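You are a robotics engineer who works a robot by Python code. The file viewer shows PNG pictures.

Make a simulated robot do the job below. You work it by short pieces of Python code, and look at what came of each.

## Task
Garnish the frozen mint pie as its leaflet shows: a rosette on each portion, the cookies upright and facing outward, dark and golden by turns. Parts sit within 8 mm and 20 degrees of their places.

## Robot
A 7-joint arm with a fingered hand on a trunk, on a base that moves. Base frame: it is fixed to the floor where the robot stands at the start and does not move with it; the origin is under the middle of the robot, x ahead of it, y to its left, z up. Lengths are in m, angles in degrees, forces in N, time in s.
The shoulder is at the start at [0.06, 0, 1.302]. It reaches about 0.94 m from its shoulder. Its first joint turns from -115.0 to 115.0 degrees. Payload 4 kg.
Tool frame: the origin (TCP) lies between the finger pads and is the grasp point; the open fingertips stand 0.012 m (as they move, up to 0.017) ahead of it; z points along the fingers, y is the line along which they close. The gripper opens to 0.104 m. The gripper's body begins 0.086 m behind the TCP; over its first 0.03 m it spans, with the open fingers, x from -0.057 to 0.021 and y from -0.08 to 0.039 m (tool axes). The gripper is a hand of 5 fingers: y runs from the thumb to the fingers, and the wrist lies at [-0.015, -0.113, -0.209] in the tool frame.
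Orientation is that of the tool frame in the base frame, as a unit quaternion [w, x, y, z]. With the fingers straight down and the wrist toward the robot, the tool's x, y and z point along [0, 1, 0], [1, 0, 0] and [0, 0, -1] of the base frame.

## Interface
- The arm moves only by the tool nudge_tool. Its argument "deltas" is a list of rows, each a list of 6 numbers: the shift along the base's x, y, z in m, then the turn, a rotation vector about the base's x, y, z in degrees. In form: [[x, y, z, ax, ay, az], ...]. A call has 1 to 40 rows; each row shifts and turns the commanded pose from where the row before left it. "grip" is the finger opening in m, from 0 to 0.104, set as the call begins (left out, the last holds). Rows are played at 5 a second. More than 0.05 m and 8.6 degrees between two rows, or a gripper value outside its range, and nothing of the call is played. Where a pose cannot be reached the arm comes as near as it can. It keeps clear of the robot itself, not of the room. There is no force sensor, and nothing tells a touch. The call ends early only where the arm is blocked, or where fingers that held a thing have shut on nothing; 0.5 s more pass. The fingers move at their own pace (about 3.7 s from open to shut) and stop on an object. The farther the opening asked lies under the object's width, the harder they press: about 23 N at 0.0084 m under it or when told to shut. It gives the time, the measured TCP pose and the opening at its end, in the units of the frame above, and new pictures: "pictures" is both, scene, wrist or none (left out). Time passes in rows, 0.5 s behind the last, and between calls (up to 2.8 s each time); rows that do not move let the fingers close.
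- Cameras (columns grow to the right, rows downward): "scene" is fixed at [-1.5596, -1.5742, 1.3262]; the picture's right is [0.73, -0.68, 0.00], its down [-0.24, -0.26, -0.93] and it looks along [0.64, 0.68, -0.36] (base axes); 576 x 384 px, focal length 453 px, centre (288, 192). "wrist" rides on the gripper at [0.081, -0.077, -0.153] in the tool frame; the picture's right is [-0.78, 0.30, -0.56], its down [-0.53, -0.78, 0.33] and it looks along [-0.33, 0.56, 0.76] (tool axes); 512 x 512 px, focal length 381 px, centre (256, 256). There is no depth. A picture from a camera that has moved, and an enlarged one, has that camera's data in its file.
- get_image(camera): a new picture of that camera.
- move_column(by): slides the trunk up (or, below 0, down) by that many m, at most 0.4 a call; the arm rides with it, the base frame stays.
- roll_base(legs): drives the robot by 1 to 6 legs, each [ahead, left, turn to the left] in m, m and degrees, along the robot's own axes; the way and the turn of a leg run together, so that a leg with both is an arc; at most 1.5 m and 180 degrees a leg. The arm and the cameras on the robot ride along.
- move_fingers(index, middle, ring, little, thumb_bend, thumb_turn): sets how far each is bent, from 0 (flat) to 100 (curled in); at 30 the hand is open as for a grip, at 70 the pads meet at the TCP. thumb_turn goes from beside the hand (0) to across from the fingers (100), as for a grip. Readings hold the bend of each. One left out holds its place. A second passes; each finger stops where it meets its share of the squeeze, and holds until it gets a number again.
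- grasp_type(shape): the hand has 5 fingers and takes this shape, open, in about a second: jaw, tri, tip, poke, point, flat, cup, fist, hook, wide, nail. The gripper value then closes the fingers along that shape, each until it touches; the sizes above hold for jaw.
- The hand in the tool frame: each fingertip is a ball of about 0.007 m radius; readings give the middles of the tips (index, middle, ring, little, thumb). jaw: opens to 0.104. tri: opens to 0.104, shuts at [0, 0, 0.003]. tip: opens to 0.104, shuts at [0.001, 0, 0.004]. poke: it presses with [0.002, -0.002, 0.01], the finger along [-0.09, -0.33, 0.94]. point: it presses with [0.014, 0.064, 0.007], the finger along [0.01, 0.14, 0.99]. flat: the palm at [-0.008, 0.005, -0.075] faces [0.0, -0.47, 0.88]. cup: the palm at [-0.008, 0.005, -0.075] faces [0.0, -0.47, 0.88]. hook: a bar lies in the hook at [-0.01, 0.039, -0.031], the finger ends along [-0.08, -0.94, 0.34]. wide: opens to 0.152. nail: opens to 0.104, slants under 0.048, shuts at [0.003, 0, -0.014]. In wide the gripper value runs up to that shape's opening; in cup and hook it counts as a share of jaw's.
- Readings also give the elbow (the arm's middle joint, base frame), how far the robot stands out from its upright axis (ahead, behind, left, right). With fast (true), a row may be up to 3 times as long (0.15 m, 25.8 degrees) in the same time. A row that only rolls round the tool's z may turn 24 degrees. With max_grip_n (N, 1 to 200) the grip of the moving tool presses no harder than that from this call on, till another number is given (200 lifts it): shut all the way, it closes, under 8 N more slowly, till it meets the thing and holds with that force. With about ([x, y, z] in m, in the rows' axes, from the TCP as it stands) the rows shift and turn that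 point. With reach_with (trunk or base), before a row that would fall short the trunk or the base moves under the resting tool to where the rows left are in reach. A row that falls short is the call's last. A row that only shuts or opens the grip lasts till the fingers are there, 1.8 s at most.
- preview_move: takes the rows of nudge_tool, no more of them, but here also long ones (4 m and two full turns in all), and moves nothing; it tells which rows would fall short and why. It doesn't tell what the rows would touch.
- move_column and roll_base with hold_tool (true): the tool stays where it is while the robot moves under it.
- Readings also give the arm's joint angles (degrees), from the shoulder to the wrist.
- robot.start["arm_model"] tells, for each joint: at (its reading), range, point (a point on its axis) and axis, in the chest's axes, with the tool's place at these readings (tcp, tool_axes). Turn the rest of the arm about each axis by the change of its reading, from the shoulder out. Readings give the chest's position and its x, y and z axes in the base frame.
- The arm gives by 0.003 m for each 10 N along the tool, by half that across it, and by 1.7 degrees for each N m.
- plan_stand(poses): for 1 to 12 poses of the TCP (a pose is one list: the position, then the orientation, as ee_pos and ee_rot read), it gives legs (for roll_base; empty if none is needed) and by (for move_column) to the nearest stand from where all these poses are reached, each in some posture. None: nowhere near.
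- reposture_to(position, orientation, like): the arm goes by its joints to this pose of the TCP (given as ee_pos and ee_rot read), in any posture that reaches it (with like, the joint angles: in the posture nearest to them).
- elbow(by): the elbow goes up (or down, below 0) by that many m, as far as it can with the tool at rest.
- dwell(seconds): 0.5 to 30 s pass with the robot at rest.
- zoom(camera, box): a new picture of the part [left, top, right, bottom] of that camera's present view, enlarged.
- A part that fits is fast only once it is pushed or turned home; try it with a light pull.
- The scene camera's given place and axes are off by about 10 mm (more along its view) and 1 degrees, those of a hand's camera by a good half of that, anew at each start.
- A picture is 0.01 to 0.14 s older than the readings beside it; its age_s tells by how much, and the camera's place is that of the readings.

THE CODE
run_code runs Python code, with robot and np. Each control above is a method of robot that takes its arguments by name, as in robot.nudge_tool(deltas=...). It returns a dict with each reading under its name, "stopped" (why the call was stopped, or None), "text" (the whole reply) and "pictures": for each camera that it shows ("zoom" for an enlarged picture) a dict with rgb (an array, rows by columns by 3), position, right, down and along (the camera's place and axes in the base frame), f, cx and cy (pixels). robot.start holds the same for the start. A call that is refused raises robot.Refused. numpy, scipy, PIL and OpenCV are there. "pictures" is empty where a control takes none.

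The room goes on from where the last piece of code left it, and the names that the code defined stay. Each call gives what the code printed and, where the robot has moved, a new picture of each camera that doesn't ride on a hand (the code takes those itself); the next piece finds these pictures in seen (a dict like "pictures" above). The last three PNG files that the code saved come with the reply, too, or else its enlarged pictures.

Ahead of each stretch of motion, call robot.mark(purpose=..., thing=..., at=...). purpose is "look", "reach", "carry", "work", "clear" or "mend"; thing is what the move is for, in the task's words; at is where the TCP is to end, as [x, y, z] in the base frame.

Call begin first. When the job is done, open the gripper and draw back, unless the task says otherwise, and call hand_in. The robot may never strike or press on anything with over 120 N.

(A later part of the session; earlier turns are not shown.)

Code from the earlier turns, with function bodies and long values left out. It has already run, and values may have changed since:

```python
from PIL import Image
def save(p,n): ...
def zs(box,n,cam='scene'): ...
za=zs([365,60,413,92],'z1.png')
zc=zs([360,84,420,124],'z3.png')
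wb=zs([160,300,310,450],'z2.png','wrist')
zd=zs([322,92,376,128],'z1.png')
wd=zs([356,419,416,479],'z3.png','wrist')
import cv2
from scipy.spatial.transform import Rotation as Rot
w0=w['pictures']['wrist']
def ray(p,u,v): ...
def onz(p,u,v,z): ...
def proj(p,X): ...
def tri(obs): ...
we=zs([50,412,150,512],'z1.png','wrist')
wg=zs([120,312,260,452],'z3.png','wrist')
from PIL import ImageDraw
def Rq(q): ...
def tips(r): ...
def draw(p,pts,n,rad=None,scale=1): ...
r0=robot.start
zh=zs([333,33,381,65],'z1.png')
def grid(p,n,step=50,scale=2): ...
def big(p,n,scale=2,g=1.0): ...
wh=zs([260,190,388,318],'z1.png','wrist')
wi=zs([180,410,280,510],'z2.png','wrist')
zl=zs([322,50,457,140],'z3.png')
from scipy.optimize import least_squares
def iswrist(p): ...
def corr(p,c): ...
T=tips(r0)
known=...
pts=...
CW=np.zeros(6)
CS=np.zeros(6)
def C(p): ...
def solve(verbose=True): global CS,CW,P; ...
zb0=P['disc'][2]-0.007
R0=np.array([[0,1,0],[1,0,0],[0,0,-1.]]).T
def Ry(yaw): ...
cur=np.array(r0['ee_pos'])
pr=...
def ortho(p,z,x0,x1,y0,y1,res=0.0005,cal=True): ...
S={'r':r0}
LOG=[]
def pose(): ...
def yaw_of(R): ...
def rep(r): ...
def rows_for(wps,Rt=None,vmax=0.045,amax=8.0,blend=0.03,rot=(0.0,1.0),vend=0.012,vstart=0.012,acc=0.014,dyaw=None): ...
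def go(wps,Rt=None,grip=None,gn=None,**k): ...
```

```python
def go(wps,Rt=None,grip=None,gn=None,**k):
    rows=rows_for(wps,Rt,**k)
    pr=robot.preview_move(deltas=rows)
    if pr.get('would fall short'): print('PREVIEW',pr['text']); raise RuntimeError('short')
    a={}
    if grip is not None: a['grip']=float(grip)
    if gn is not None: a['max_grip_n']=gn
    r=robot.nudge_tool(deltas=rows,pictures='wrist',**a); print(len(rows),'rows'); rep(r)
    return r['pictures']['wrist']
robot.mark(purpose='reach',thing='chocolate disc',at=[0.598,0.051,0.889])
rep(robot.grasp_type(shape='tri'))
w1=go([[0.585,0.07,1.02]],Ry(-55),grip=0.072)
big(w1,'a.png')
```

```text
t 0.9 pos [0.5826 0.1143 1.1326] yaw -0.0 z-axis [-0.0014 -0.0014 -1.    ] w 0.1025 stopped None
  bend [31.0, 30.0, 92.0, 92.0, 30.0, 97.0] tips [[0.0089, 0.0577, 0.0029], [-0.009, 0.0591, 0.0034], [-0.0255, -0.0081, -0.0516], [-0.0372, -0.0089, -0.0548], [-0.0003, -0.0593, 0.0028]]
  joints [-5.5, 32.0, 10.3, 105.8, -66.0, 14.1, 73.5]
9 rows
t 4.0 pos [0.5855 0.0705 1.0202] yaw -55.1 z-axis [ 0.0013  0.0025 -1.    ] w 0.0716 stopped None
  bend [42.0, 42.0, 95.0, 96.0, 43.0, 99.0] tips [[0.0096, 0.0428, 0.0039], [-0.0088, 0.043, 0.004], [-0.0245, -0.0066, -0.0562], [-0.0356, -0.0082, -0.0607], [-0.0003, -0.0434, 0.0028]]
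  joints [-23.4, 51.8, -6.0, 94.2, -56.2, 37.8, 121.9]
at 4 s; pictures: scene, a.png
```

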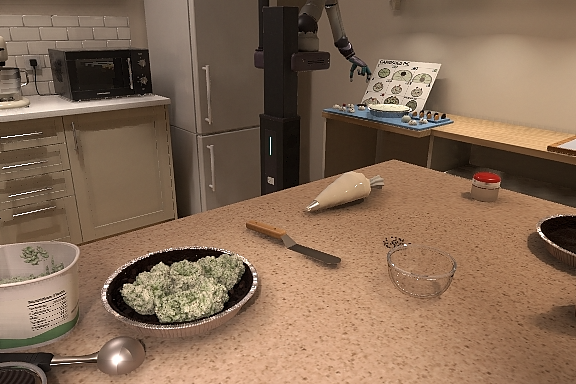

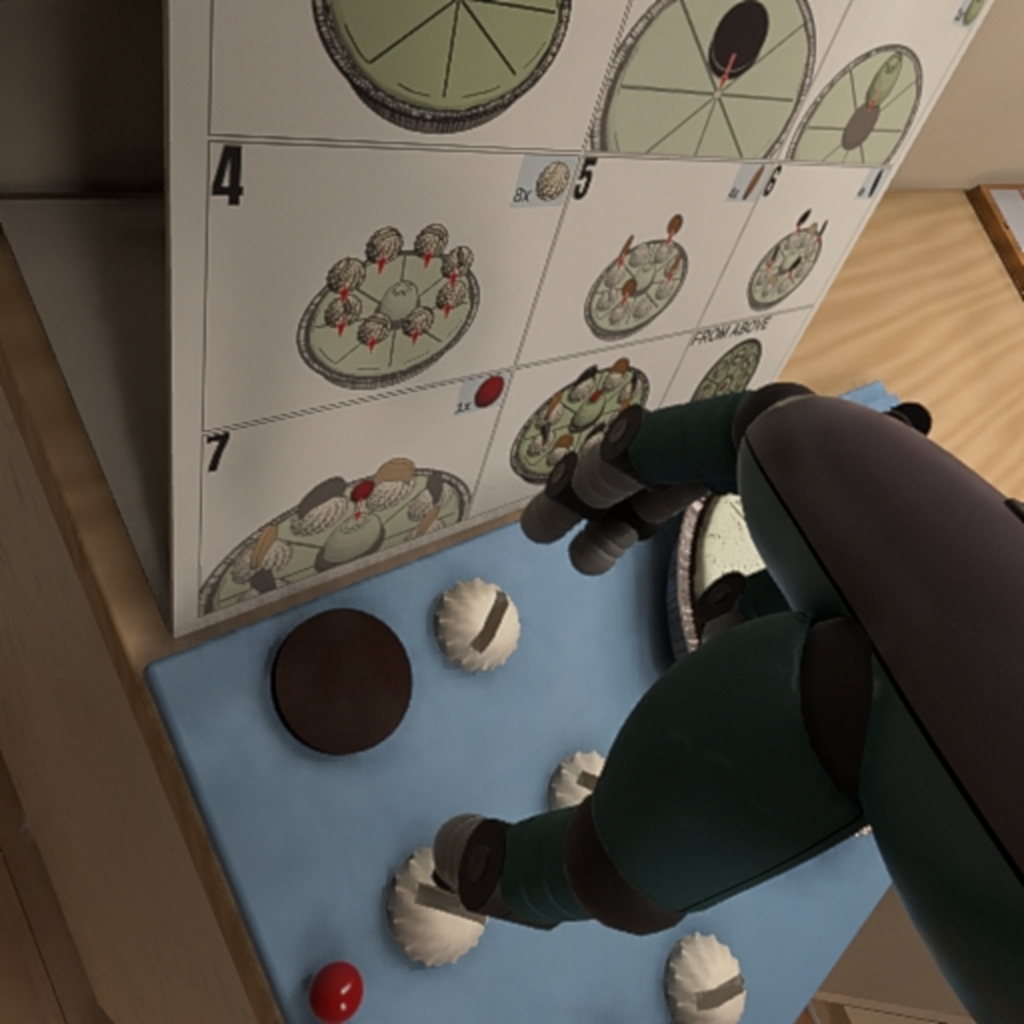

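```python
r1=S['r']
w1a=zs([120,270,280,430],'z1.png','wrist'); big(w1a,'z1.png',2,0.7)
w1b=zs([140,400,252,512],'z2.png','wrist'); big(w1b,'z2.png',2,0.8)
w1c=zs([230,60,430,260],'z3.png','wrist'); big(w1c,'z3.png',2,0.8)
def redc(p,u,v,r=25):
    a=p['rgb'].astype(float); m=(a[...,0]>1.9*a[...,1])&(a[...,0]>1.7*a[...,2])&(a[...,0]>25)
    m=m.astype(np.uint8); n,l,st,ce=cv2.connectedComponentsWithStats(m)
    best=None
    for i in range(1,n):
        if np.hypot(*(ce[i]-[u,v]))<r and (best is None or st[i,4]>st[best,4]): best=i
    h=cv2.convexHull(np.argwhere(l==best)[:,::-1].astype(np.int32)); M=cv2.moments(h)
    return (p,M['m10']/M['m00']+.5,M['m01']/M['m00']+.5)
w1d=zs([150,170,270,290],'tmp.bmp','wrist')
def to(p,q,u,v):
    return (u-p['cx'])/p['f']*q['f']+q['cx'],(v-p['cy'])/p['f']*q['f']+q['cy']
pts['cherry']=[redc(we,177,272),redc(zd,236,140),redc(w1b,*to(w1,w1b,168,496))]
pts['ic7']=[redc(wb,453,179),redc(zc,220,104),redc(w1d,*to(w1,w1d,244,196))]
pts['ch7']=[(wb,254,153),(zc,123,150),(w1,181.5,245.7)]
pts['ic4'].append((w1,276.3,90.3))
pts['BL']=[(wg,128,84),(w1,87,319.5)]
print([x[1:] for x in pts['cherry']+pts['ic7']])
solve()
```

```text
[(177.6635974438883, 272.9254572354959), (236.61373035566584, 138.58602150537635), (129.62143216975682, 441.2683290943271), (453.95658377496943, 179.02955564614757), (220.38859533245264, 105.36041391457508), (404.22502543843893, 110.05090680553062)]
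CW [-0.0033 -0.0031 -0.0014] [ 0.0947 -0.1715  0.1076] CS [0.0008 0.0092 0.0052] [ 0.5709  0.8448 -0.0053]
cherry [0.506  0.1086 0.8818] [0.4, 0.5, 0.1]
disc [0.598  0.0525 0.8799] [0.5, 0.5]
TL [0.7931 0.0882 1.1255] [0.4, 0.4]
ic7 [ 0.6766 -0.0355  0.9384] [0.1, 0.1, 0.3]
above [ 0.6425 -0.2459  0.9037] [0.2, 0.2]
ch7 [0.6621 0.0226 0.9068] [0.4, 0.3, 0.2]
ic4 [ 0.7203 -0.0386  1.0145] [0.2, 0.1, 0.2]
BL [0.6431 0.0998 0.8648] [0.1, 0.1]
known [0.5, 0.3, 0.3, 1.1, 0.5, 0.9, 0.3, 0.4, 0.3, 0.3]
at 4 s; pictures: z1.png, z2.png, z3.png
```

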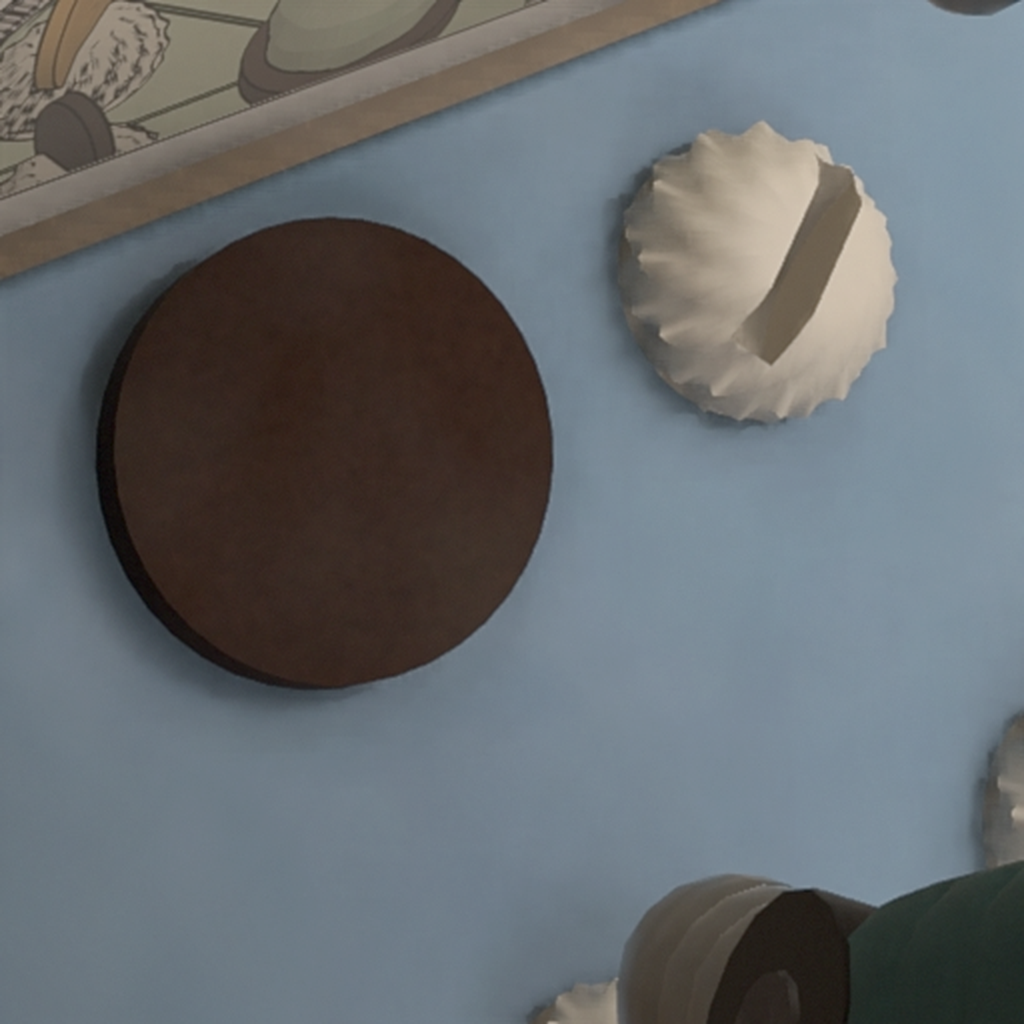

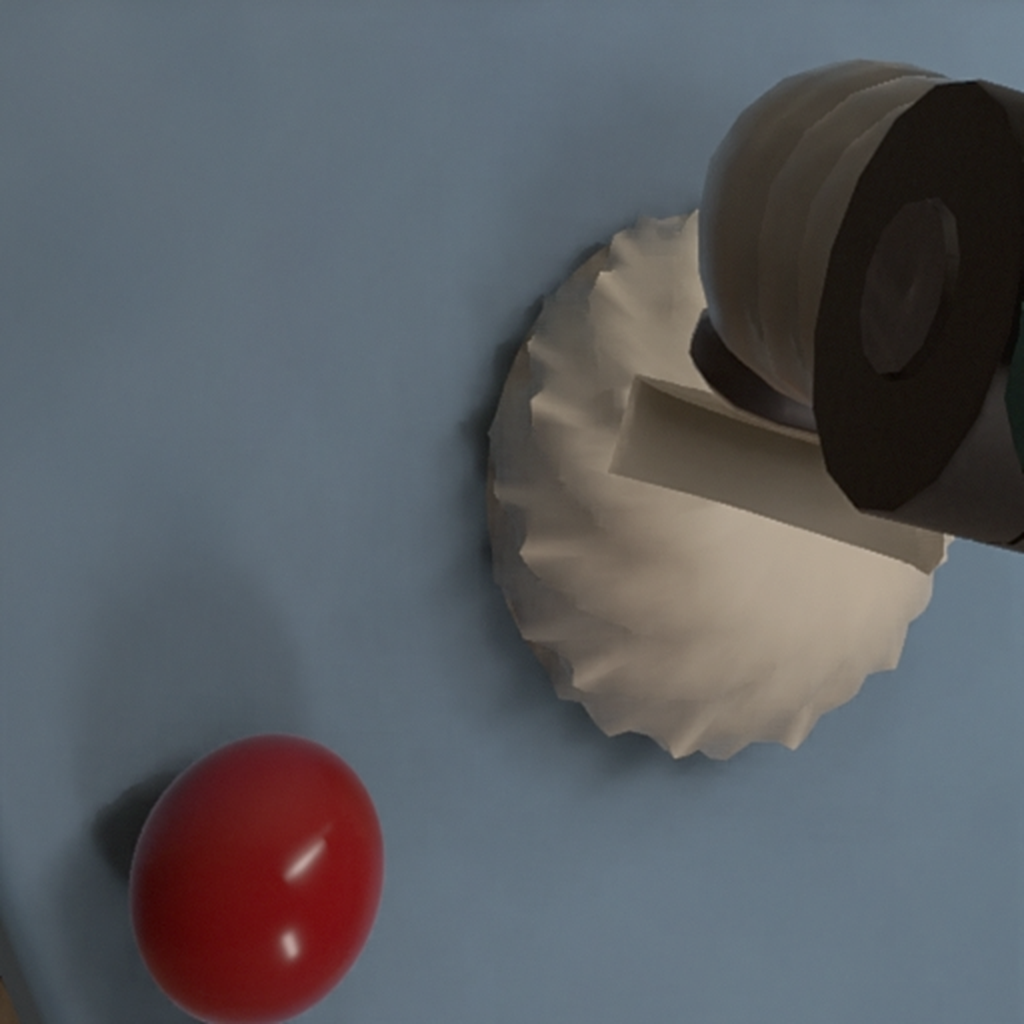

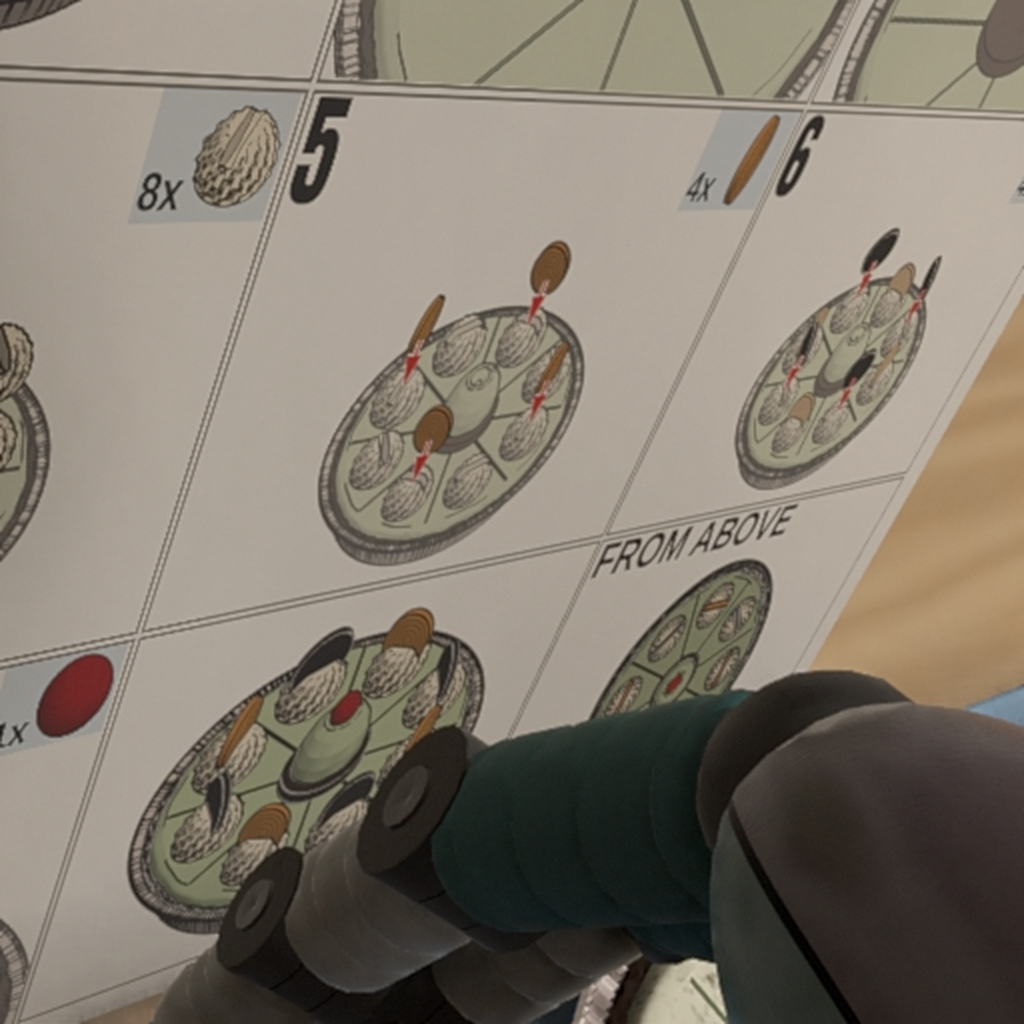

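```python
def circ(c,r,n=90):
    a=np.linspace(0,2*np.pi,n); return np.stack([c[0]+r*np.cos(a),c[1]+r*np.sin(a),np.full(n,c[2])],1)
def over(p,curves,n,scale=2,g=0.8,dots=()):
    a=(255*(p['rgb']/255.)**g).astype(np.uint8)
    im=Image.fromarray(a); im=im.resize((im.width*scale,im.height*scale),Image.LANCZOS); d=ImageDraw.Draw(im); q=C(p)
    cols=[(255,255,0),(0,255,255),(255,0,255),(0,255,0)]
    for i,c in enumerate(curves): d.line([tuple(x) for x in proj(q,c)*scale],fill=cols[i%4])
    for X in dots:
        u,v=proj(q,X)*scale; d.ellipse([u-2,v-2,u+2,v+2],fill=(255,0,0))
    im.save(n)
def fitc(XY):
    XY=np.array(XY)[:,:2]; A=np.c_[2*XY,np.ones(len(XY))]; s=np.linalg.lstsq(A,(XY**2).sum(1),rcond=None)[0]
    r=np.sqrt(s[2]+s[0]**2+s[1]**2); return s[:2],r,np.std(np.linalg.norm(XY-s[:2],axis=1))
def darkc(p,u,v):
    a=cv2.GaussianBlur(p['rgb'],(0,0),1).astype(float); m=((a[...,2]<45)&(a[...,1]<50)).astype(np.uint8)
    m=cv2.morphologyEx(m,cv2.MORPH_OPEN,np.ones((7,7)))
    n,l=cv2.connectedComponents(m); c=cv2.findContours((l==l[int(v),int(u)]).astype(np.uint8),cv2.RETR_EXTERNAL,cv2.CHAIN_APPROX_NONE)[0][0][:,0]+.5
    return c
obs=[(wg,darkc(wg,215,287)),(w1a,darkc(w1a,165,225)),(zd,darkc(zd,425,142))]
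def f(x):
    r=[]
    for p,c in obs:
        q=C(p); uv=np.r_[proj(q,circ([x[0],x[1],x[2]],x[4])),proj(q,circ([x[0],x[1],x[3]],x[4]))].astype(np.float32)
        h=cv2.convexHull(uv); sc=((np.array(x[:3])-q['position'])@q['along'])/q['f']
        r+= [(cv2.pointPolygonTest(h,(float(a),float(b)),True)-.5)*sc*1000 for a,b in c[::5]]
    return np.array(r)
s=least_squares(f,[.598,.0525,.88,.872,.029],diff_step=1e-4,x_scale=.001,loss='soft_l1',f_scale=.3);print(s.x,np.std(s.fun))
x=s.x
over(w1a,[circ(x[:3],x[4]),circ([x[0],x[1],x[3]],x[4])],'z1.png')
zz=zs([346,98,376,118],'z2.png')
over(zz,[circ(x[:3],x[4]),circ([x[0],x[1],x[3]],x[4])],'z2.png')
zh1=zs([340,55,388,87],'z3.png'); draw(C(zh1),tips(r1),'z3.png',.007,2)
```

```text
[0.5987 0.0526 0.8795 0.873  0.0292] 0.8794852970667486
at 4 s; pictures: z1.png, z2.png, z3.png
```

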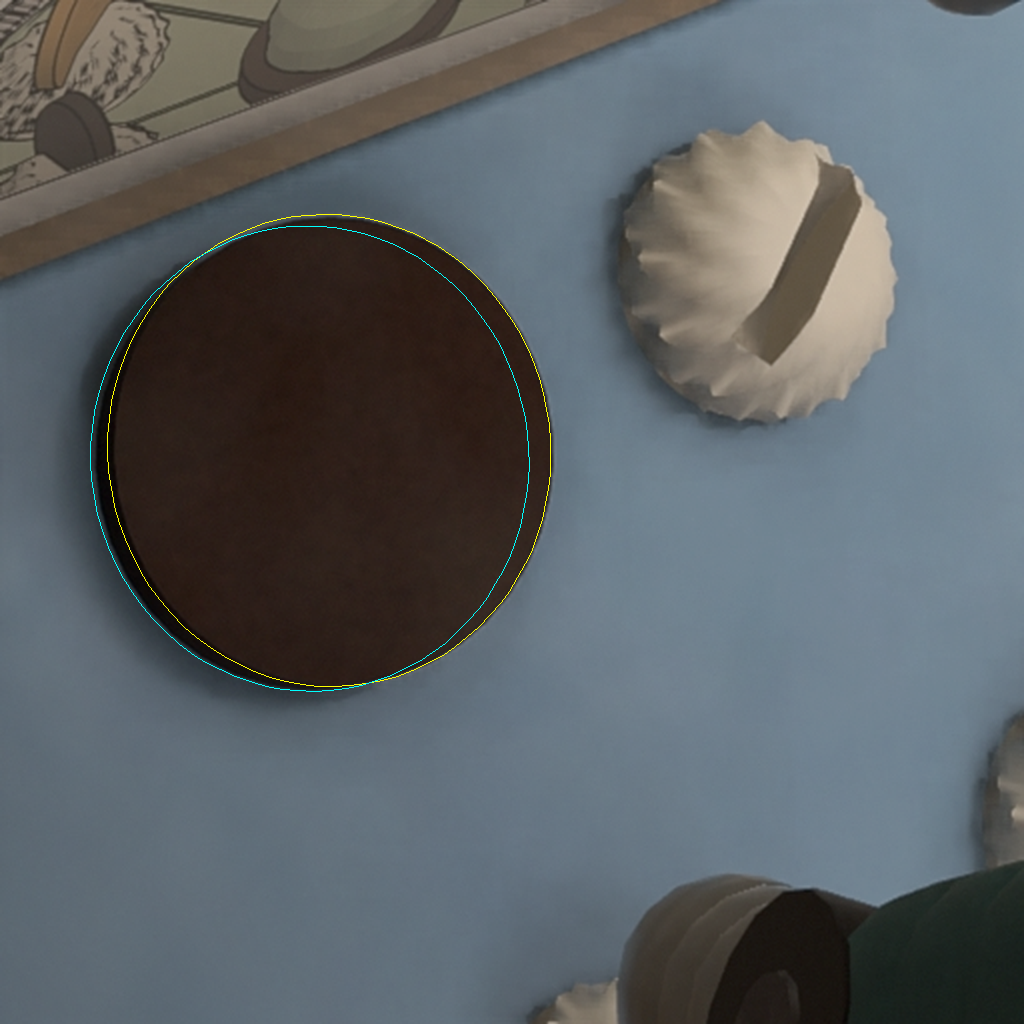

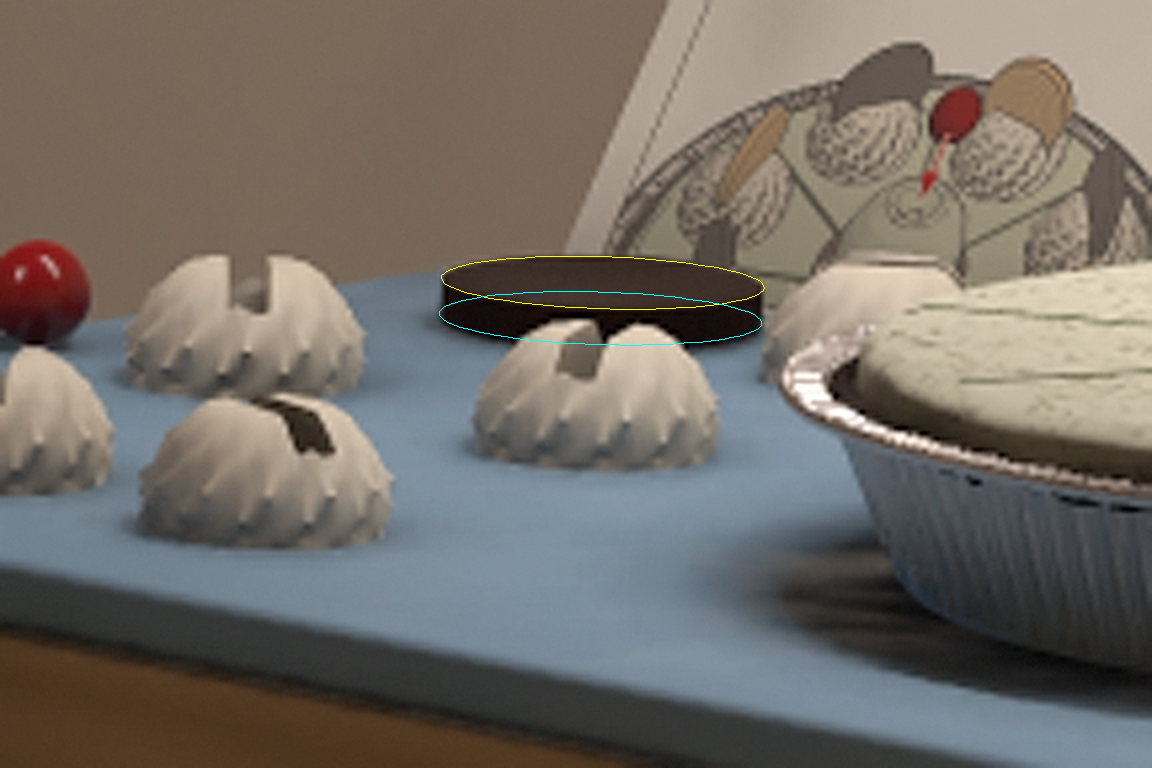

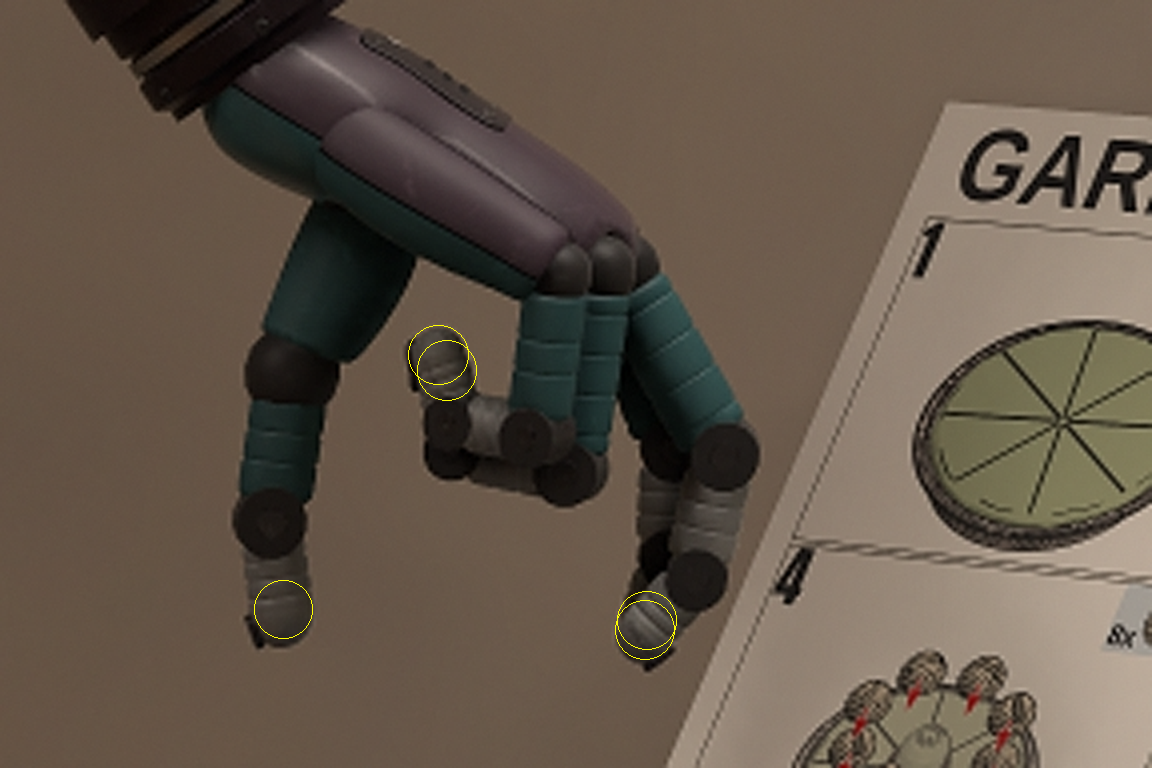

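```python
ZB=0.8725
T1=tips(r1)
known+= [(T1[4],zh1,141,306.5,.001)]
w2=go([[0.5983,0.0523,0.94],[0.5983,0.0523,0.8850]],Ry(-55),vend=0.008)
def zat(X,n,half=0.06,cam='scene',g=0.8,ref=None):
    if cam=='scene':
        q=C(SC); u,v=proj(q,X); h=half*q['f']/((np.array(X)-q['position'])@q['along'])
        b=[int(u-1.5*h),int(v-h)]; hh=2*int(h+.5); b+=[b[0]+hh*3//2,b[1]+hh]
    else:
        q=C(ref if ref is not None else robot.get_image(camera='wrist')['pictures']['wrist']); u,v=proj(q,X); h=int(half*q['f']/((np.array(X)-q['position'])@q['along'])); h=min(h,256)
        l=int(np.clip(u-h,0,512-2*h)); t=int(np.clip(v-h,0,512-2*h)); b=[l,t,l+2*h,t+2*h]
    p=robot.zoom(camera=cam,box=b)['pictures']['zoom']
    if n: big(p,n,2,g)
    return p
SC=robot.get_image(camera='scene')['pictures']['scene']
big(w2,'a.png'); za2=zat([.598,.052,.89],'b.png')
```

```text
7 rows
t 5.7 pos [0.5982 0.0525 0.8908] yaw -55.0 z-axis [ 0.0026  0.005  -1.    ] w 0.0716 stopped None
  bend [42.0, 42.0, 95.0, 96.0, 43.0, 99.0] tips [[0.0096, 0.0428, 0.0039], [-0.0088, 0.043, 0.004], [-0.0245, -0.0066, -0.0562], [-0.0356, -0.0082, -0.0607], [-0.0003, -0.045, 0.0034]]
  joints [-24.0, 71.4, -10.7, 84.2, -61.5, 29.2, 132.4]
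at 6 s; pictures: scene, a.png, b.png
```

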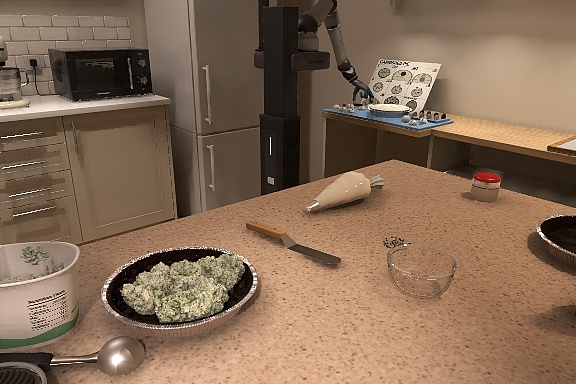

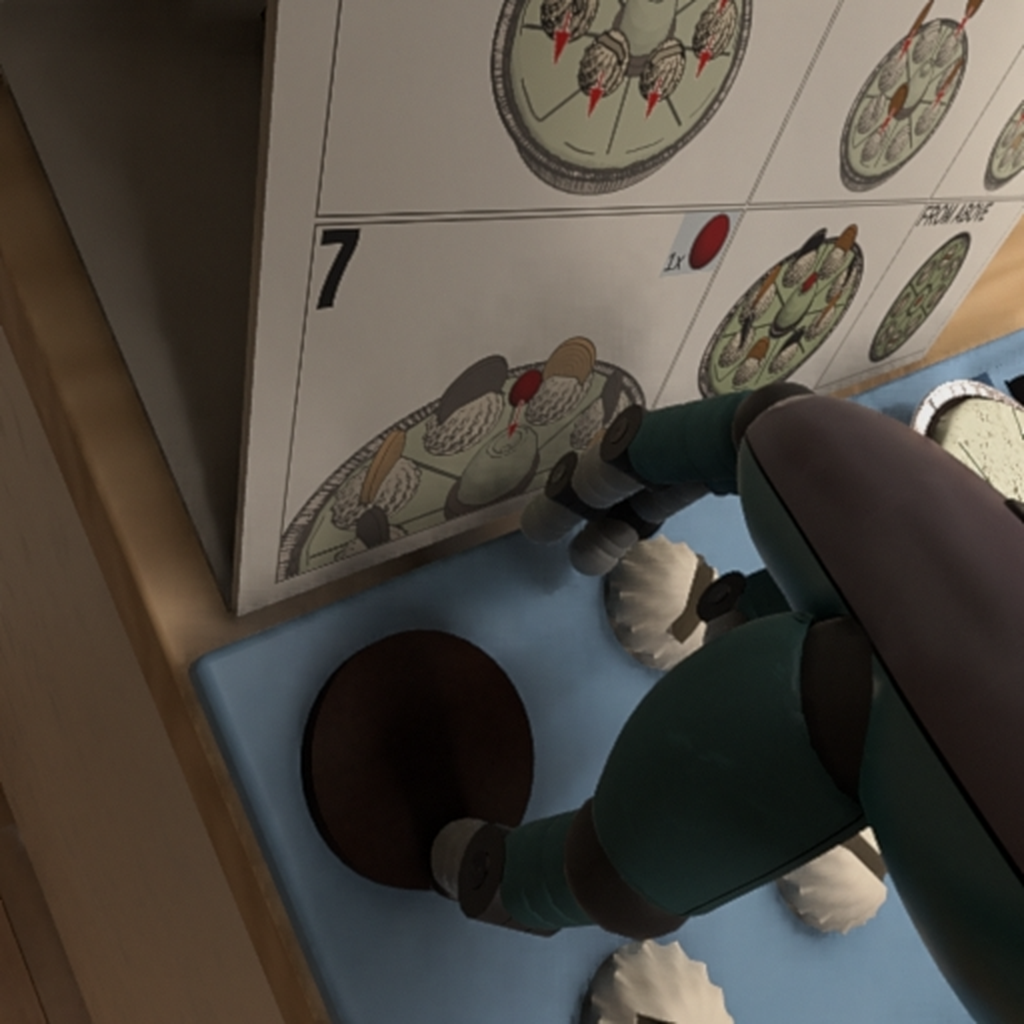

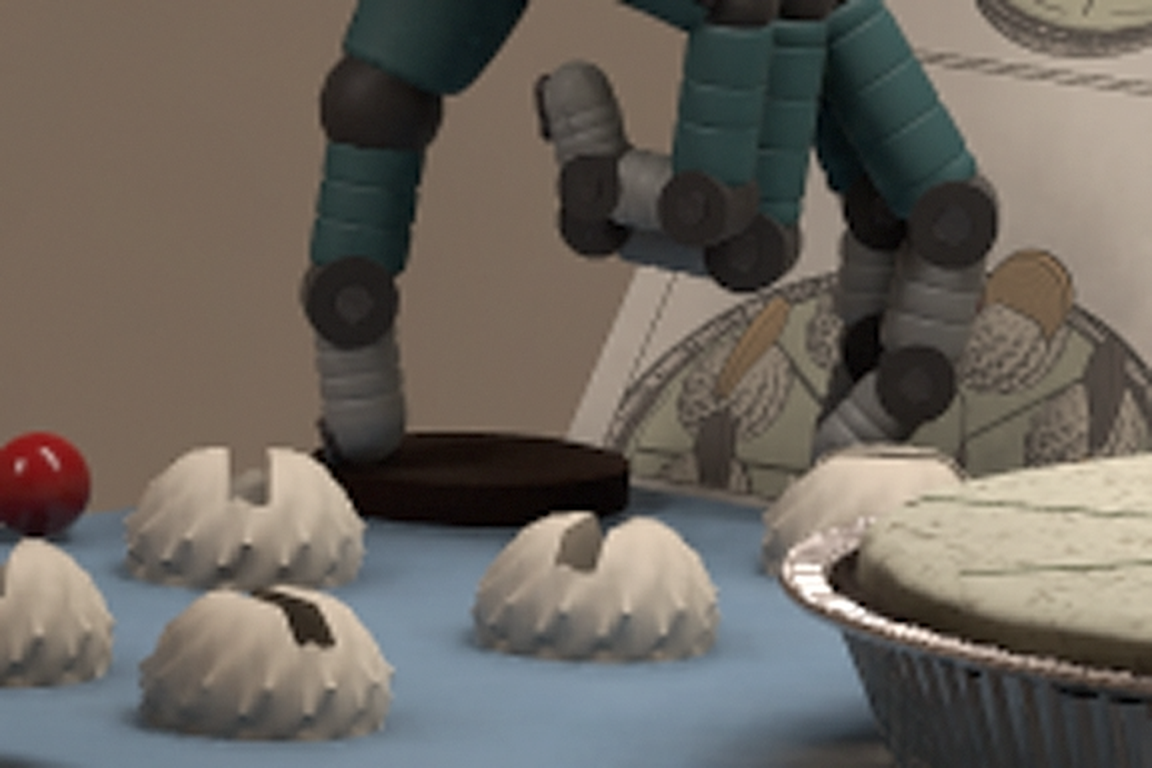

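```python
print(S['r']['text'])
w2a=zs([130,295,290,455],'z1.png','wrist')
e=[(420,630),(533,755),(315,760),(350,660),(500,665),(345,850),(400,885),(525,810)]
print(fitc([onz(C(w2),u/2,v/2,.8795) for u,v in e]))
c,r_,_=fitc([onz(C(w2),u/2,v/2,.8795) for u,v in e])
over(w2a,[circ([*c,.8795],.029),circ([*c,.8725],.029)],'z1.png',g=.6)
over(za2,[circ([*c,.8795],.029),circ([*c,.8725],.029)],'z2.png',g=.6)
print(proj(C(w2),P['ic7'])*2,proj(C(w2),P['ch7'])*2,proj(C(w2),P['BL'])*2)
Sr=S['r'];S['r']=r1;print(np.array(rows_for([[0.5983,0.0523,0.94],[0.5983,0.0523,0.8850]],Ry(-55),vend=0.008)));S['r']=Sr
```

```text
time: 5.7
ee_pos: [0.5982, 0.0525, 0.8908]
ee_rot: [-0.002, 0.954, 0.301, 0.002]
width: 0.0716
shape: tri
bend: [42.0, 42.0, 95.0, 96.0, 43.0, 99.0]
fingertips: [[0.0096, 0.0428, 0.0039], [-0.0088, 0.043, 0.004], [-0.0245, -0.0066, -0.0562], [-0.0356, -0.0082, -0.0607], [-0.0003, -0.045, 0.0034]]
joint angles: [-24.0, 71.4, -10.7, 84.2, -61.5, 29.2, 132.4]
elbow: [0.3617, 0.1349, 1.4135]
joints allow a turn about the tool's z of: [110.0, -20.0]
trunk travel left (down, up): [-0.882, 0.108]
robot x, y, heading: [-0.0009, -0.0016, -0.0]
stands out: [0.648, 0.276, 0.276, 0.276]
chest position: [0.0012, 0.0014, 1.3024]
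chest axes: [[1.0, -0.0001, -0.0009], [0.0001, 1.0, -0.0009], [0.0009, 0.0009, 1.0]]
(array([0.5937, 0.0797]), np.float64(0.028489646572006325), np.float64(0.00021359034149919716))
[711.617  236.3476] [527.8904 382.8508] [239.1876 612.2008]
[[ 0.0022 -0.0031 -0.0137 -0.0096  0.005   0.0058]
 [ 0.0041 -0.0059 -0.0258 -0.0271  0.0141  0.0164]
 [ 0.0044 -0.0063 -0.0308 -0.0402  0.0209  0.0243]
 [ 0.0018 -0.0026 -0.0254 -0.032   0.0167  0.0193]
 [ 0.0002 -0.0003 -0.0194 -0.0203  0.0105  0.0123]
 [ 0.      0.     -0.0131 -0.0105  0.0054  0.0063]
 [ 0.      0.     -0.0069 -0.0041  0.0021  0.0025]]
at 6 s; pictures: z1.png, z2.png
```

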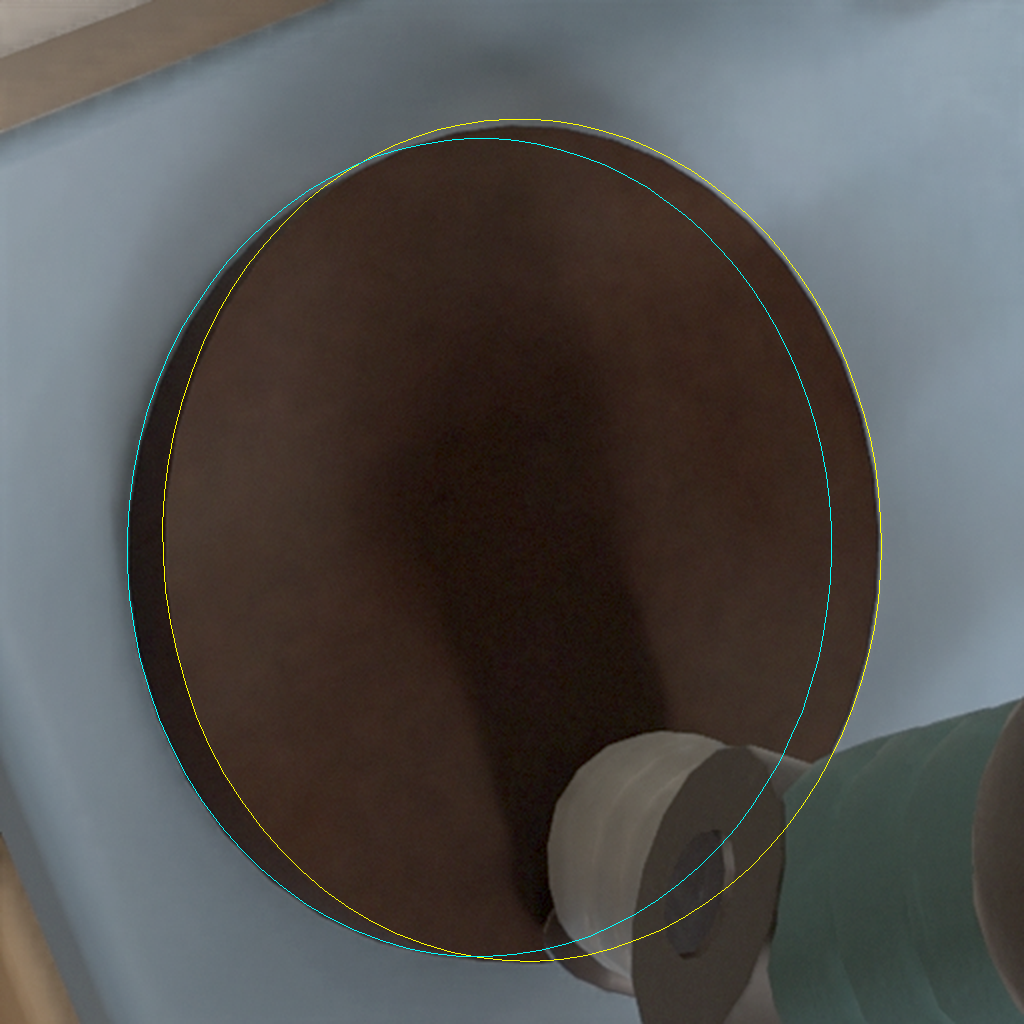

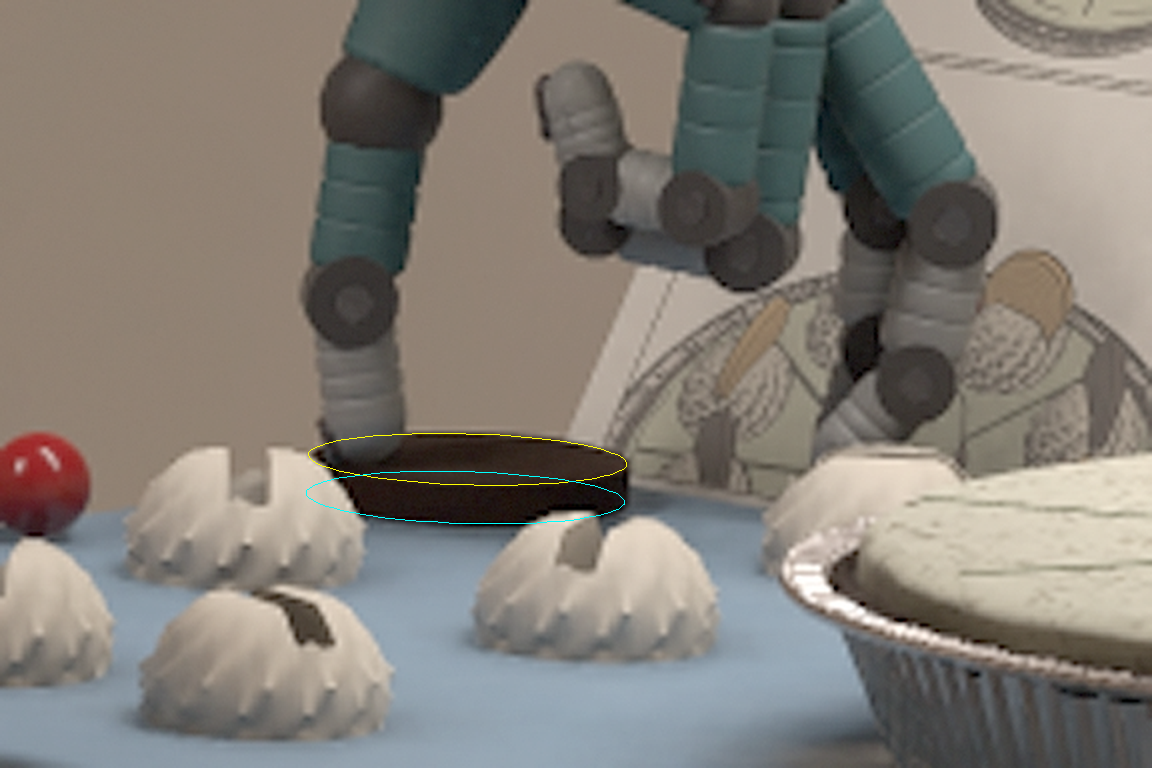

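```python
robot.mark(purpose='mend',thing='chocolate disc',at=[0.594,0.0797,0.885])
w3=go([[0.5982,0.0525,0.912],[0.594,0.0797,0.912],[0.594,0.0797,0.904]],Ry(-55),blend=0.01)
over(w3,[circ([*c,.8795],.029),circ([*c,.8725],.029)],'z1.png',g=.7,dots=[P['ic7'],P['ch7'],P['BL']])
```

```text
4 rows
t 7.0 pos [0.594  0.0804 0.8985] yaw -55.1 z-axis [-0.0026 -0.005  -1.    ] w 0.0716 stopped None
  bend [42.0, 42.0, 95.0, 96.0, 43.0, 99.0] tips [[0.0096, 0.0428, 0.0039], [-0.0088, 0.043, 0.004], [-0.0245, -0.0066, -0.0562], [-0.0356, -0.0082, -0.0607], [-0.0002, -0.0432, 0.0026]]
  joints [-26.4, 70.4, -9.3, 83.8, -59.1, 32.7, 131.5]
at 7 s; pictures: scene, z1.png
```

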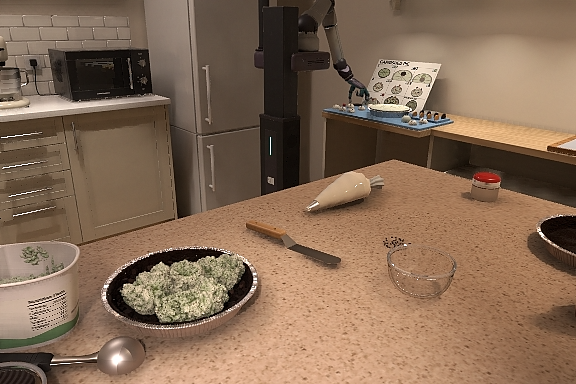

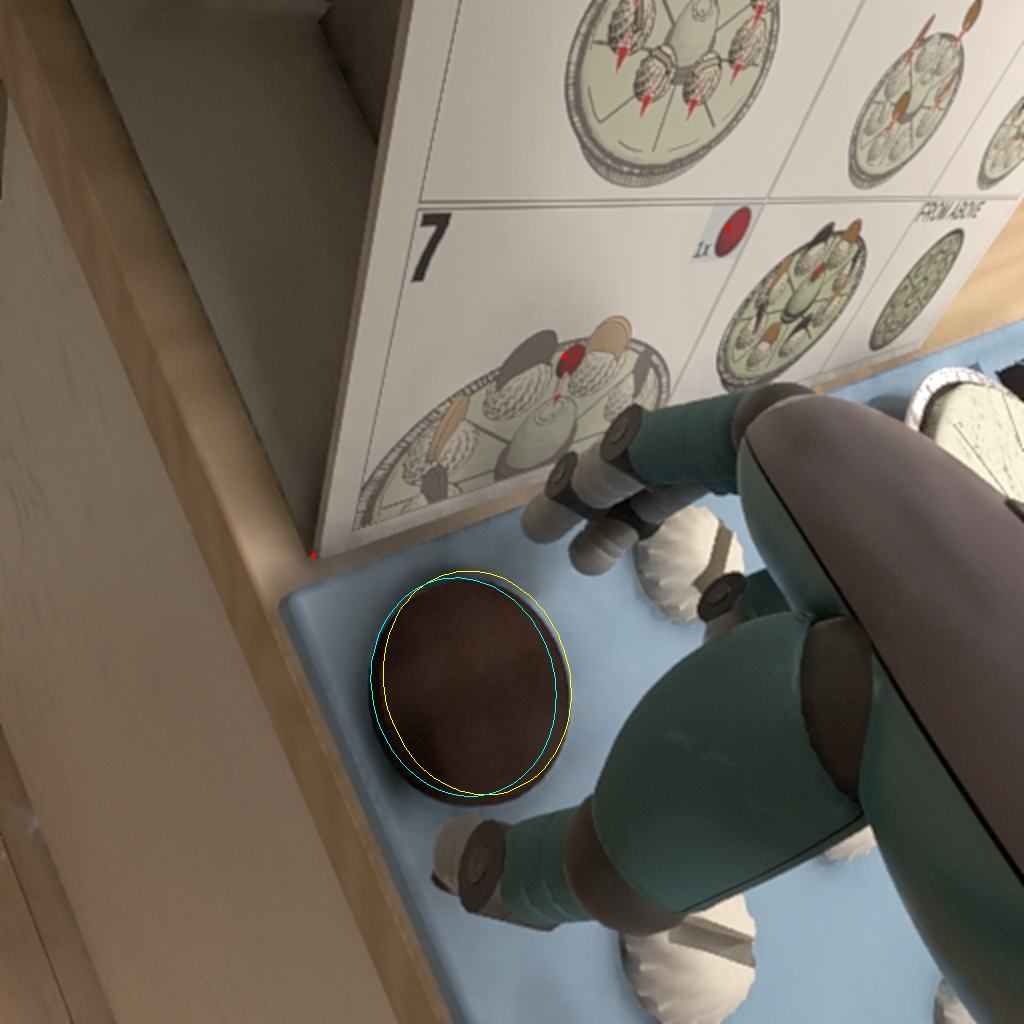

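```python
def wp(): return robot.get_image(camera='wrist')['pictures']['wrist']
w3b=wp(); print(w3b['position']-w3['position'],w3b['along']-w3['along'],w3['age_s'])
over(w3b,[circ([*c,.8795],.029),circ([*c,.8725],.029)],'z1.png',g=.7,dots=[P['ic7'],P['ch7'],P['BL']])
za3=zat([.594,.08,.89],None); draw(C(za3),tips(S['r']),'z2.png',.007,2)
print(S['r']['text'])
```

```text
[0. 0. 0.] [0. 0. 0.] 0.018
time: 7.0
ee_pos: [0.594, 0.0804, 0.8985]
ee_rot: [0.002, 0.954, 0.3, -0.002]
width: 0.0716
shape: tri
bend: [42.0, 42.0, 95.0, 96.0, 43.0, 99.0]
fingertips: [[0.0096, 0.0428, 0.0039], [-0.0088, 0.043, 0.004], [-0.0245, -0.0066, -0.0562], [-0.0356, -0.0082, -0.0607], [-0.0002, -0.0432, 0.0026]]
joint angles: [-26.4, 70.4, -9.3, 83.8, -59.1, 32.7, 131.5]
elbow: [0.353, 0.1451, 1.4177]
joints allow a turn about the tool's z of: [100.0, -20.0]
trunk travel left (down, up): [-0.882, 0.108]
robot x, y, heading: [-0.0009, -0.0016, -0.0]
stands out: [0.643, 0.276, 0.276, 0.276]
chest position: [0.0022, 0.0014, 1.3019]
chest axes: [[1.0, 0.0, -0.002], [0.0, 1.0, -0.0013], [0.002, 0.0013, 1.0]]
at 7 s; pictures: z1.png, z2.png
```

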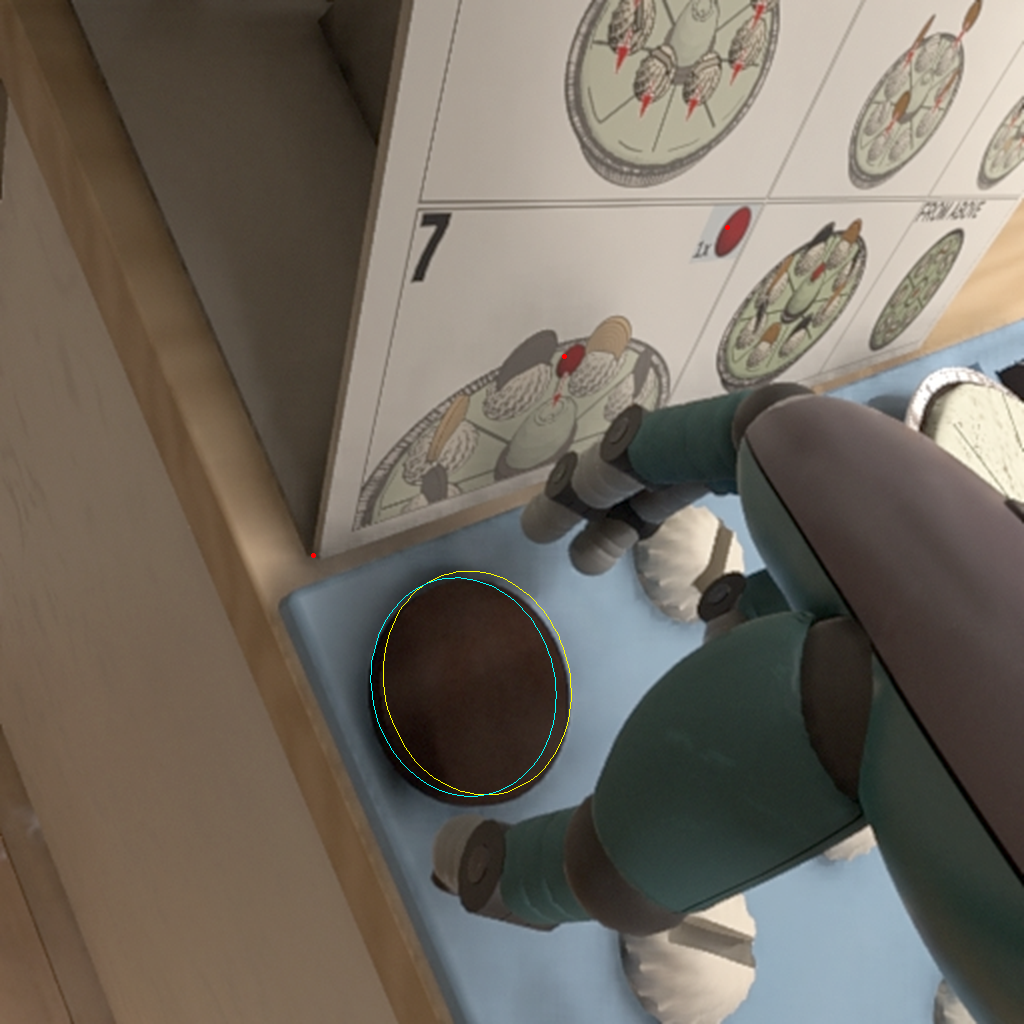

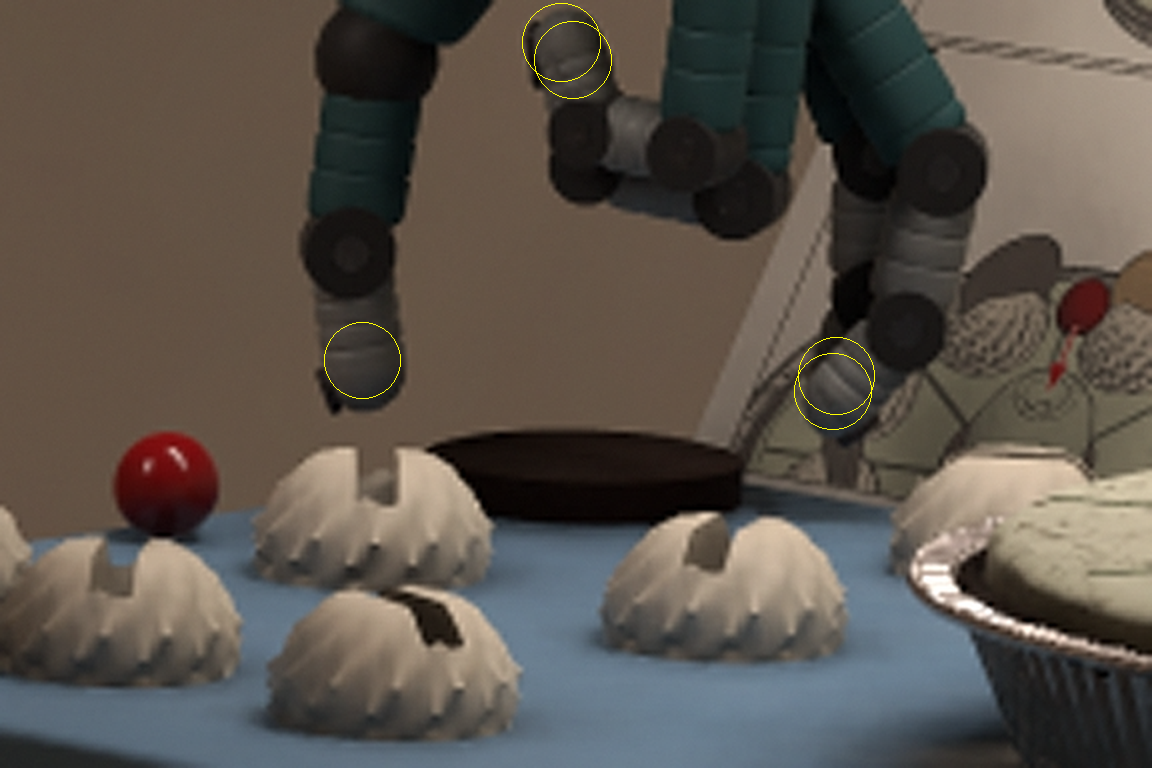

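```python
Rc=R0.copy(); pc=np.array(r0['ee_pos'])
for r_,tg in zip(LOG[:3],[[0.585,0.07,1.02],[0.5983,0.0523,0.8850],[0.594,0.0797,0.904]]):
    Rc=Ry(-55)@Rq(r_['ee_rot']).T@Rc; pc=pc+np.array(tg)-r_['ee_pos']
print(pc,Rc[:,2],yaw_of(Rc))
def meas(): r=S['r']; return np.array(r['ee_pos']),Rq(r['ee_rot'])
S['cmd']=meas()
def pose(): return S['cmd']
def rep(r):
    S['r']=r; LOG.append(r)
    p,R=meas()
    print('t',r['time'],'pos',p,'err mm',np.round(1000*(p-S['cmd'][0]),1),'yaw %.1f'%yaw_of(R),'z-axis',R[:,2],'w',r['width'],'stopped',r['stopped'])
    ft=r['fingertips']; print('  tips',ft[0],ft[1],ft[4],'joints',r['joint angles'])
    return r
def play(rows,grip=None,gn=None):
    a={}
    if grip is not None: a['grip']=float(grip)
    if gn is not None: a['max_grip_n']=gn
    r=robot.nudge_tool(deltas=rows,pictures='wrist',**a)
    p,R=S['cmd']
    for d in rows: p=p+np.array(d[:3]); R=Rot.from_rotvec(np.radians(d[3:])).as_matrix()@R
    S['cmd']=(p,R); print(len(rows),'rows',end=' '); rep(r)
    if r['stopped']: print(r['text']); S['cmd']=meas(); raise RuntimeError('stopped')
    return r['pictures']['wrist']
def go(wps,Rt=None,grip=None,gn=None,**k):
    rows=rows_for(wps,Rt,**k)
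    pr=robot.preview_move(deltas=rows)
    if pr.get('would fall short'): print('PREVIEW',pr['text']); raise RuntimeError('short')
    return play(rows,grip,gn)
def grip(g,gn=None,n=1): return play([[0,0,0,0,0,0]]*n,g,gn)
robot.mark(purpose='reach',thing='chocolate disc',at=[0.5927,0.082,0.885])
w4=go([[0.5927,0.082,0.894],[0.5927,0.082,0.8848]],Ry(-55),blend=0.004,vend=.006,vmax=.006)
assert abs(meas()[0][2]-0.8848)<0.0025
w5=grip(0.0,8)
big(w5,'a.png',g=.7); za4=zat([.594,.08,.89],'b.png')
```

```text
[0.5938 0.0794 0.8976] [-0.0019 -0.0079 -1.    ] -54.934111252408734
3 rows t 7.9 pos [0.5927 0.0799 0.8846] err mm [ 0.  -2.1 -0.2] yaw -55.0 z-axis [-0.0032 -0.0031 -1.    ] w 0.0716 stopped None
  tips [0.0096, 0.0428, 0.0039] [-0.0088, 0.043, 0.004] [-0.0002, -0.0432, 0.0026] joints [-26.9, 72.4, -9.7, 82.8, -59.2, 32.1, 132.6]
1 rows t 9.8 pos [0.5927 0.0799 0.8846] err mm [ 0.  -2.1 -0.2] yaw -55.0 z-axis [-0.0032 -0.0031 -1.    ] w 0.0503 stopped None
  tips [0.0091, 0.0312, 0.0039] [-0.0093, 0.031, 0.0049] [0.0, -0.0344, 0.0025] joints [-27.0, 72.4, -9.8, 82.8, -59.2, 32.1, 132.7]
at 10 s; pictures: scene, a.png, b.png
```

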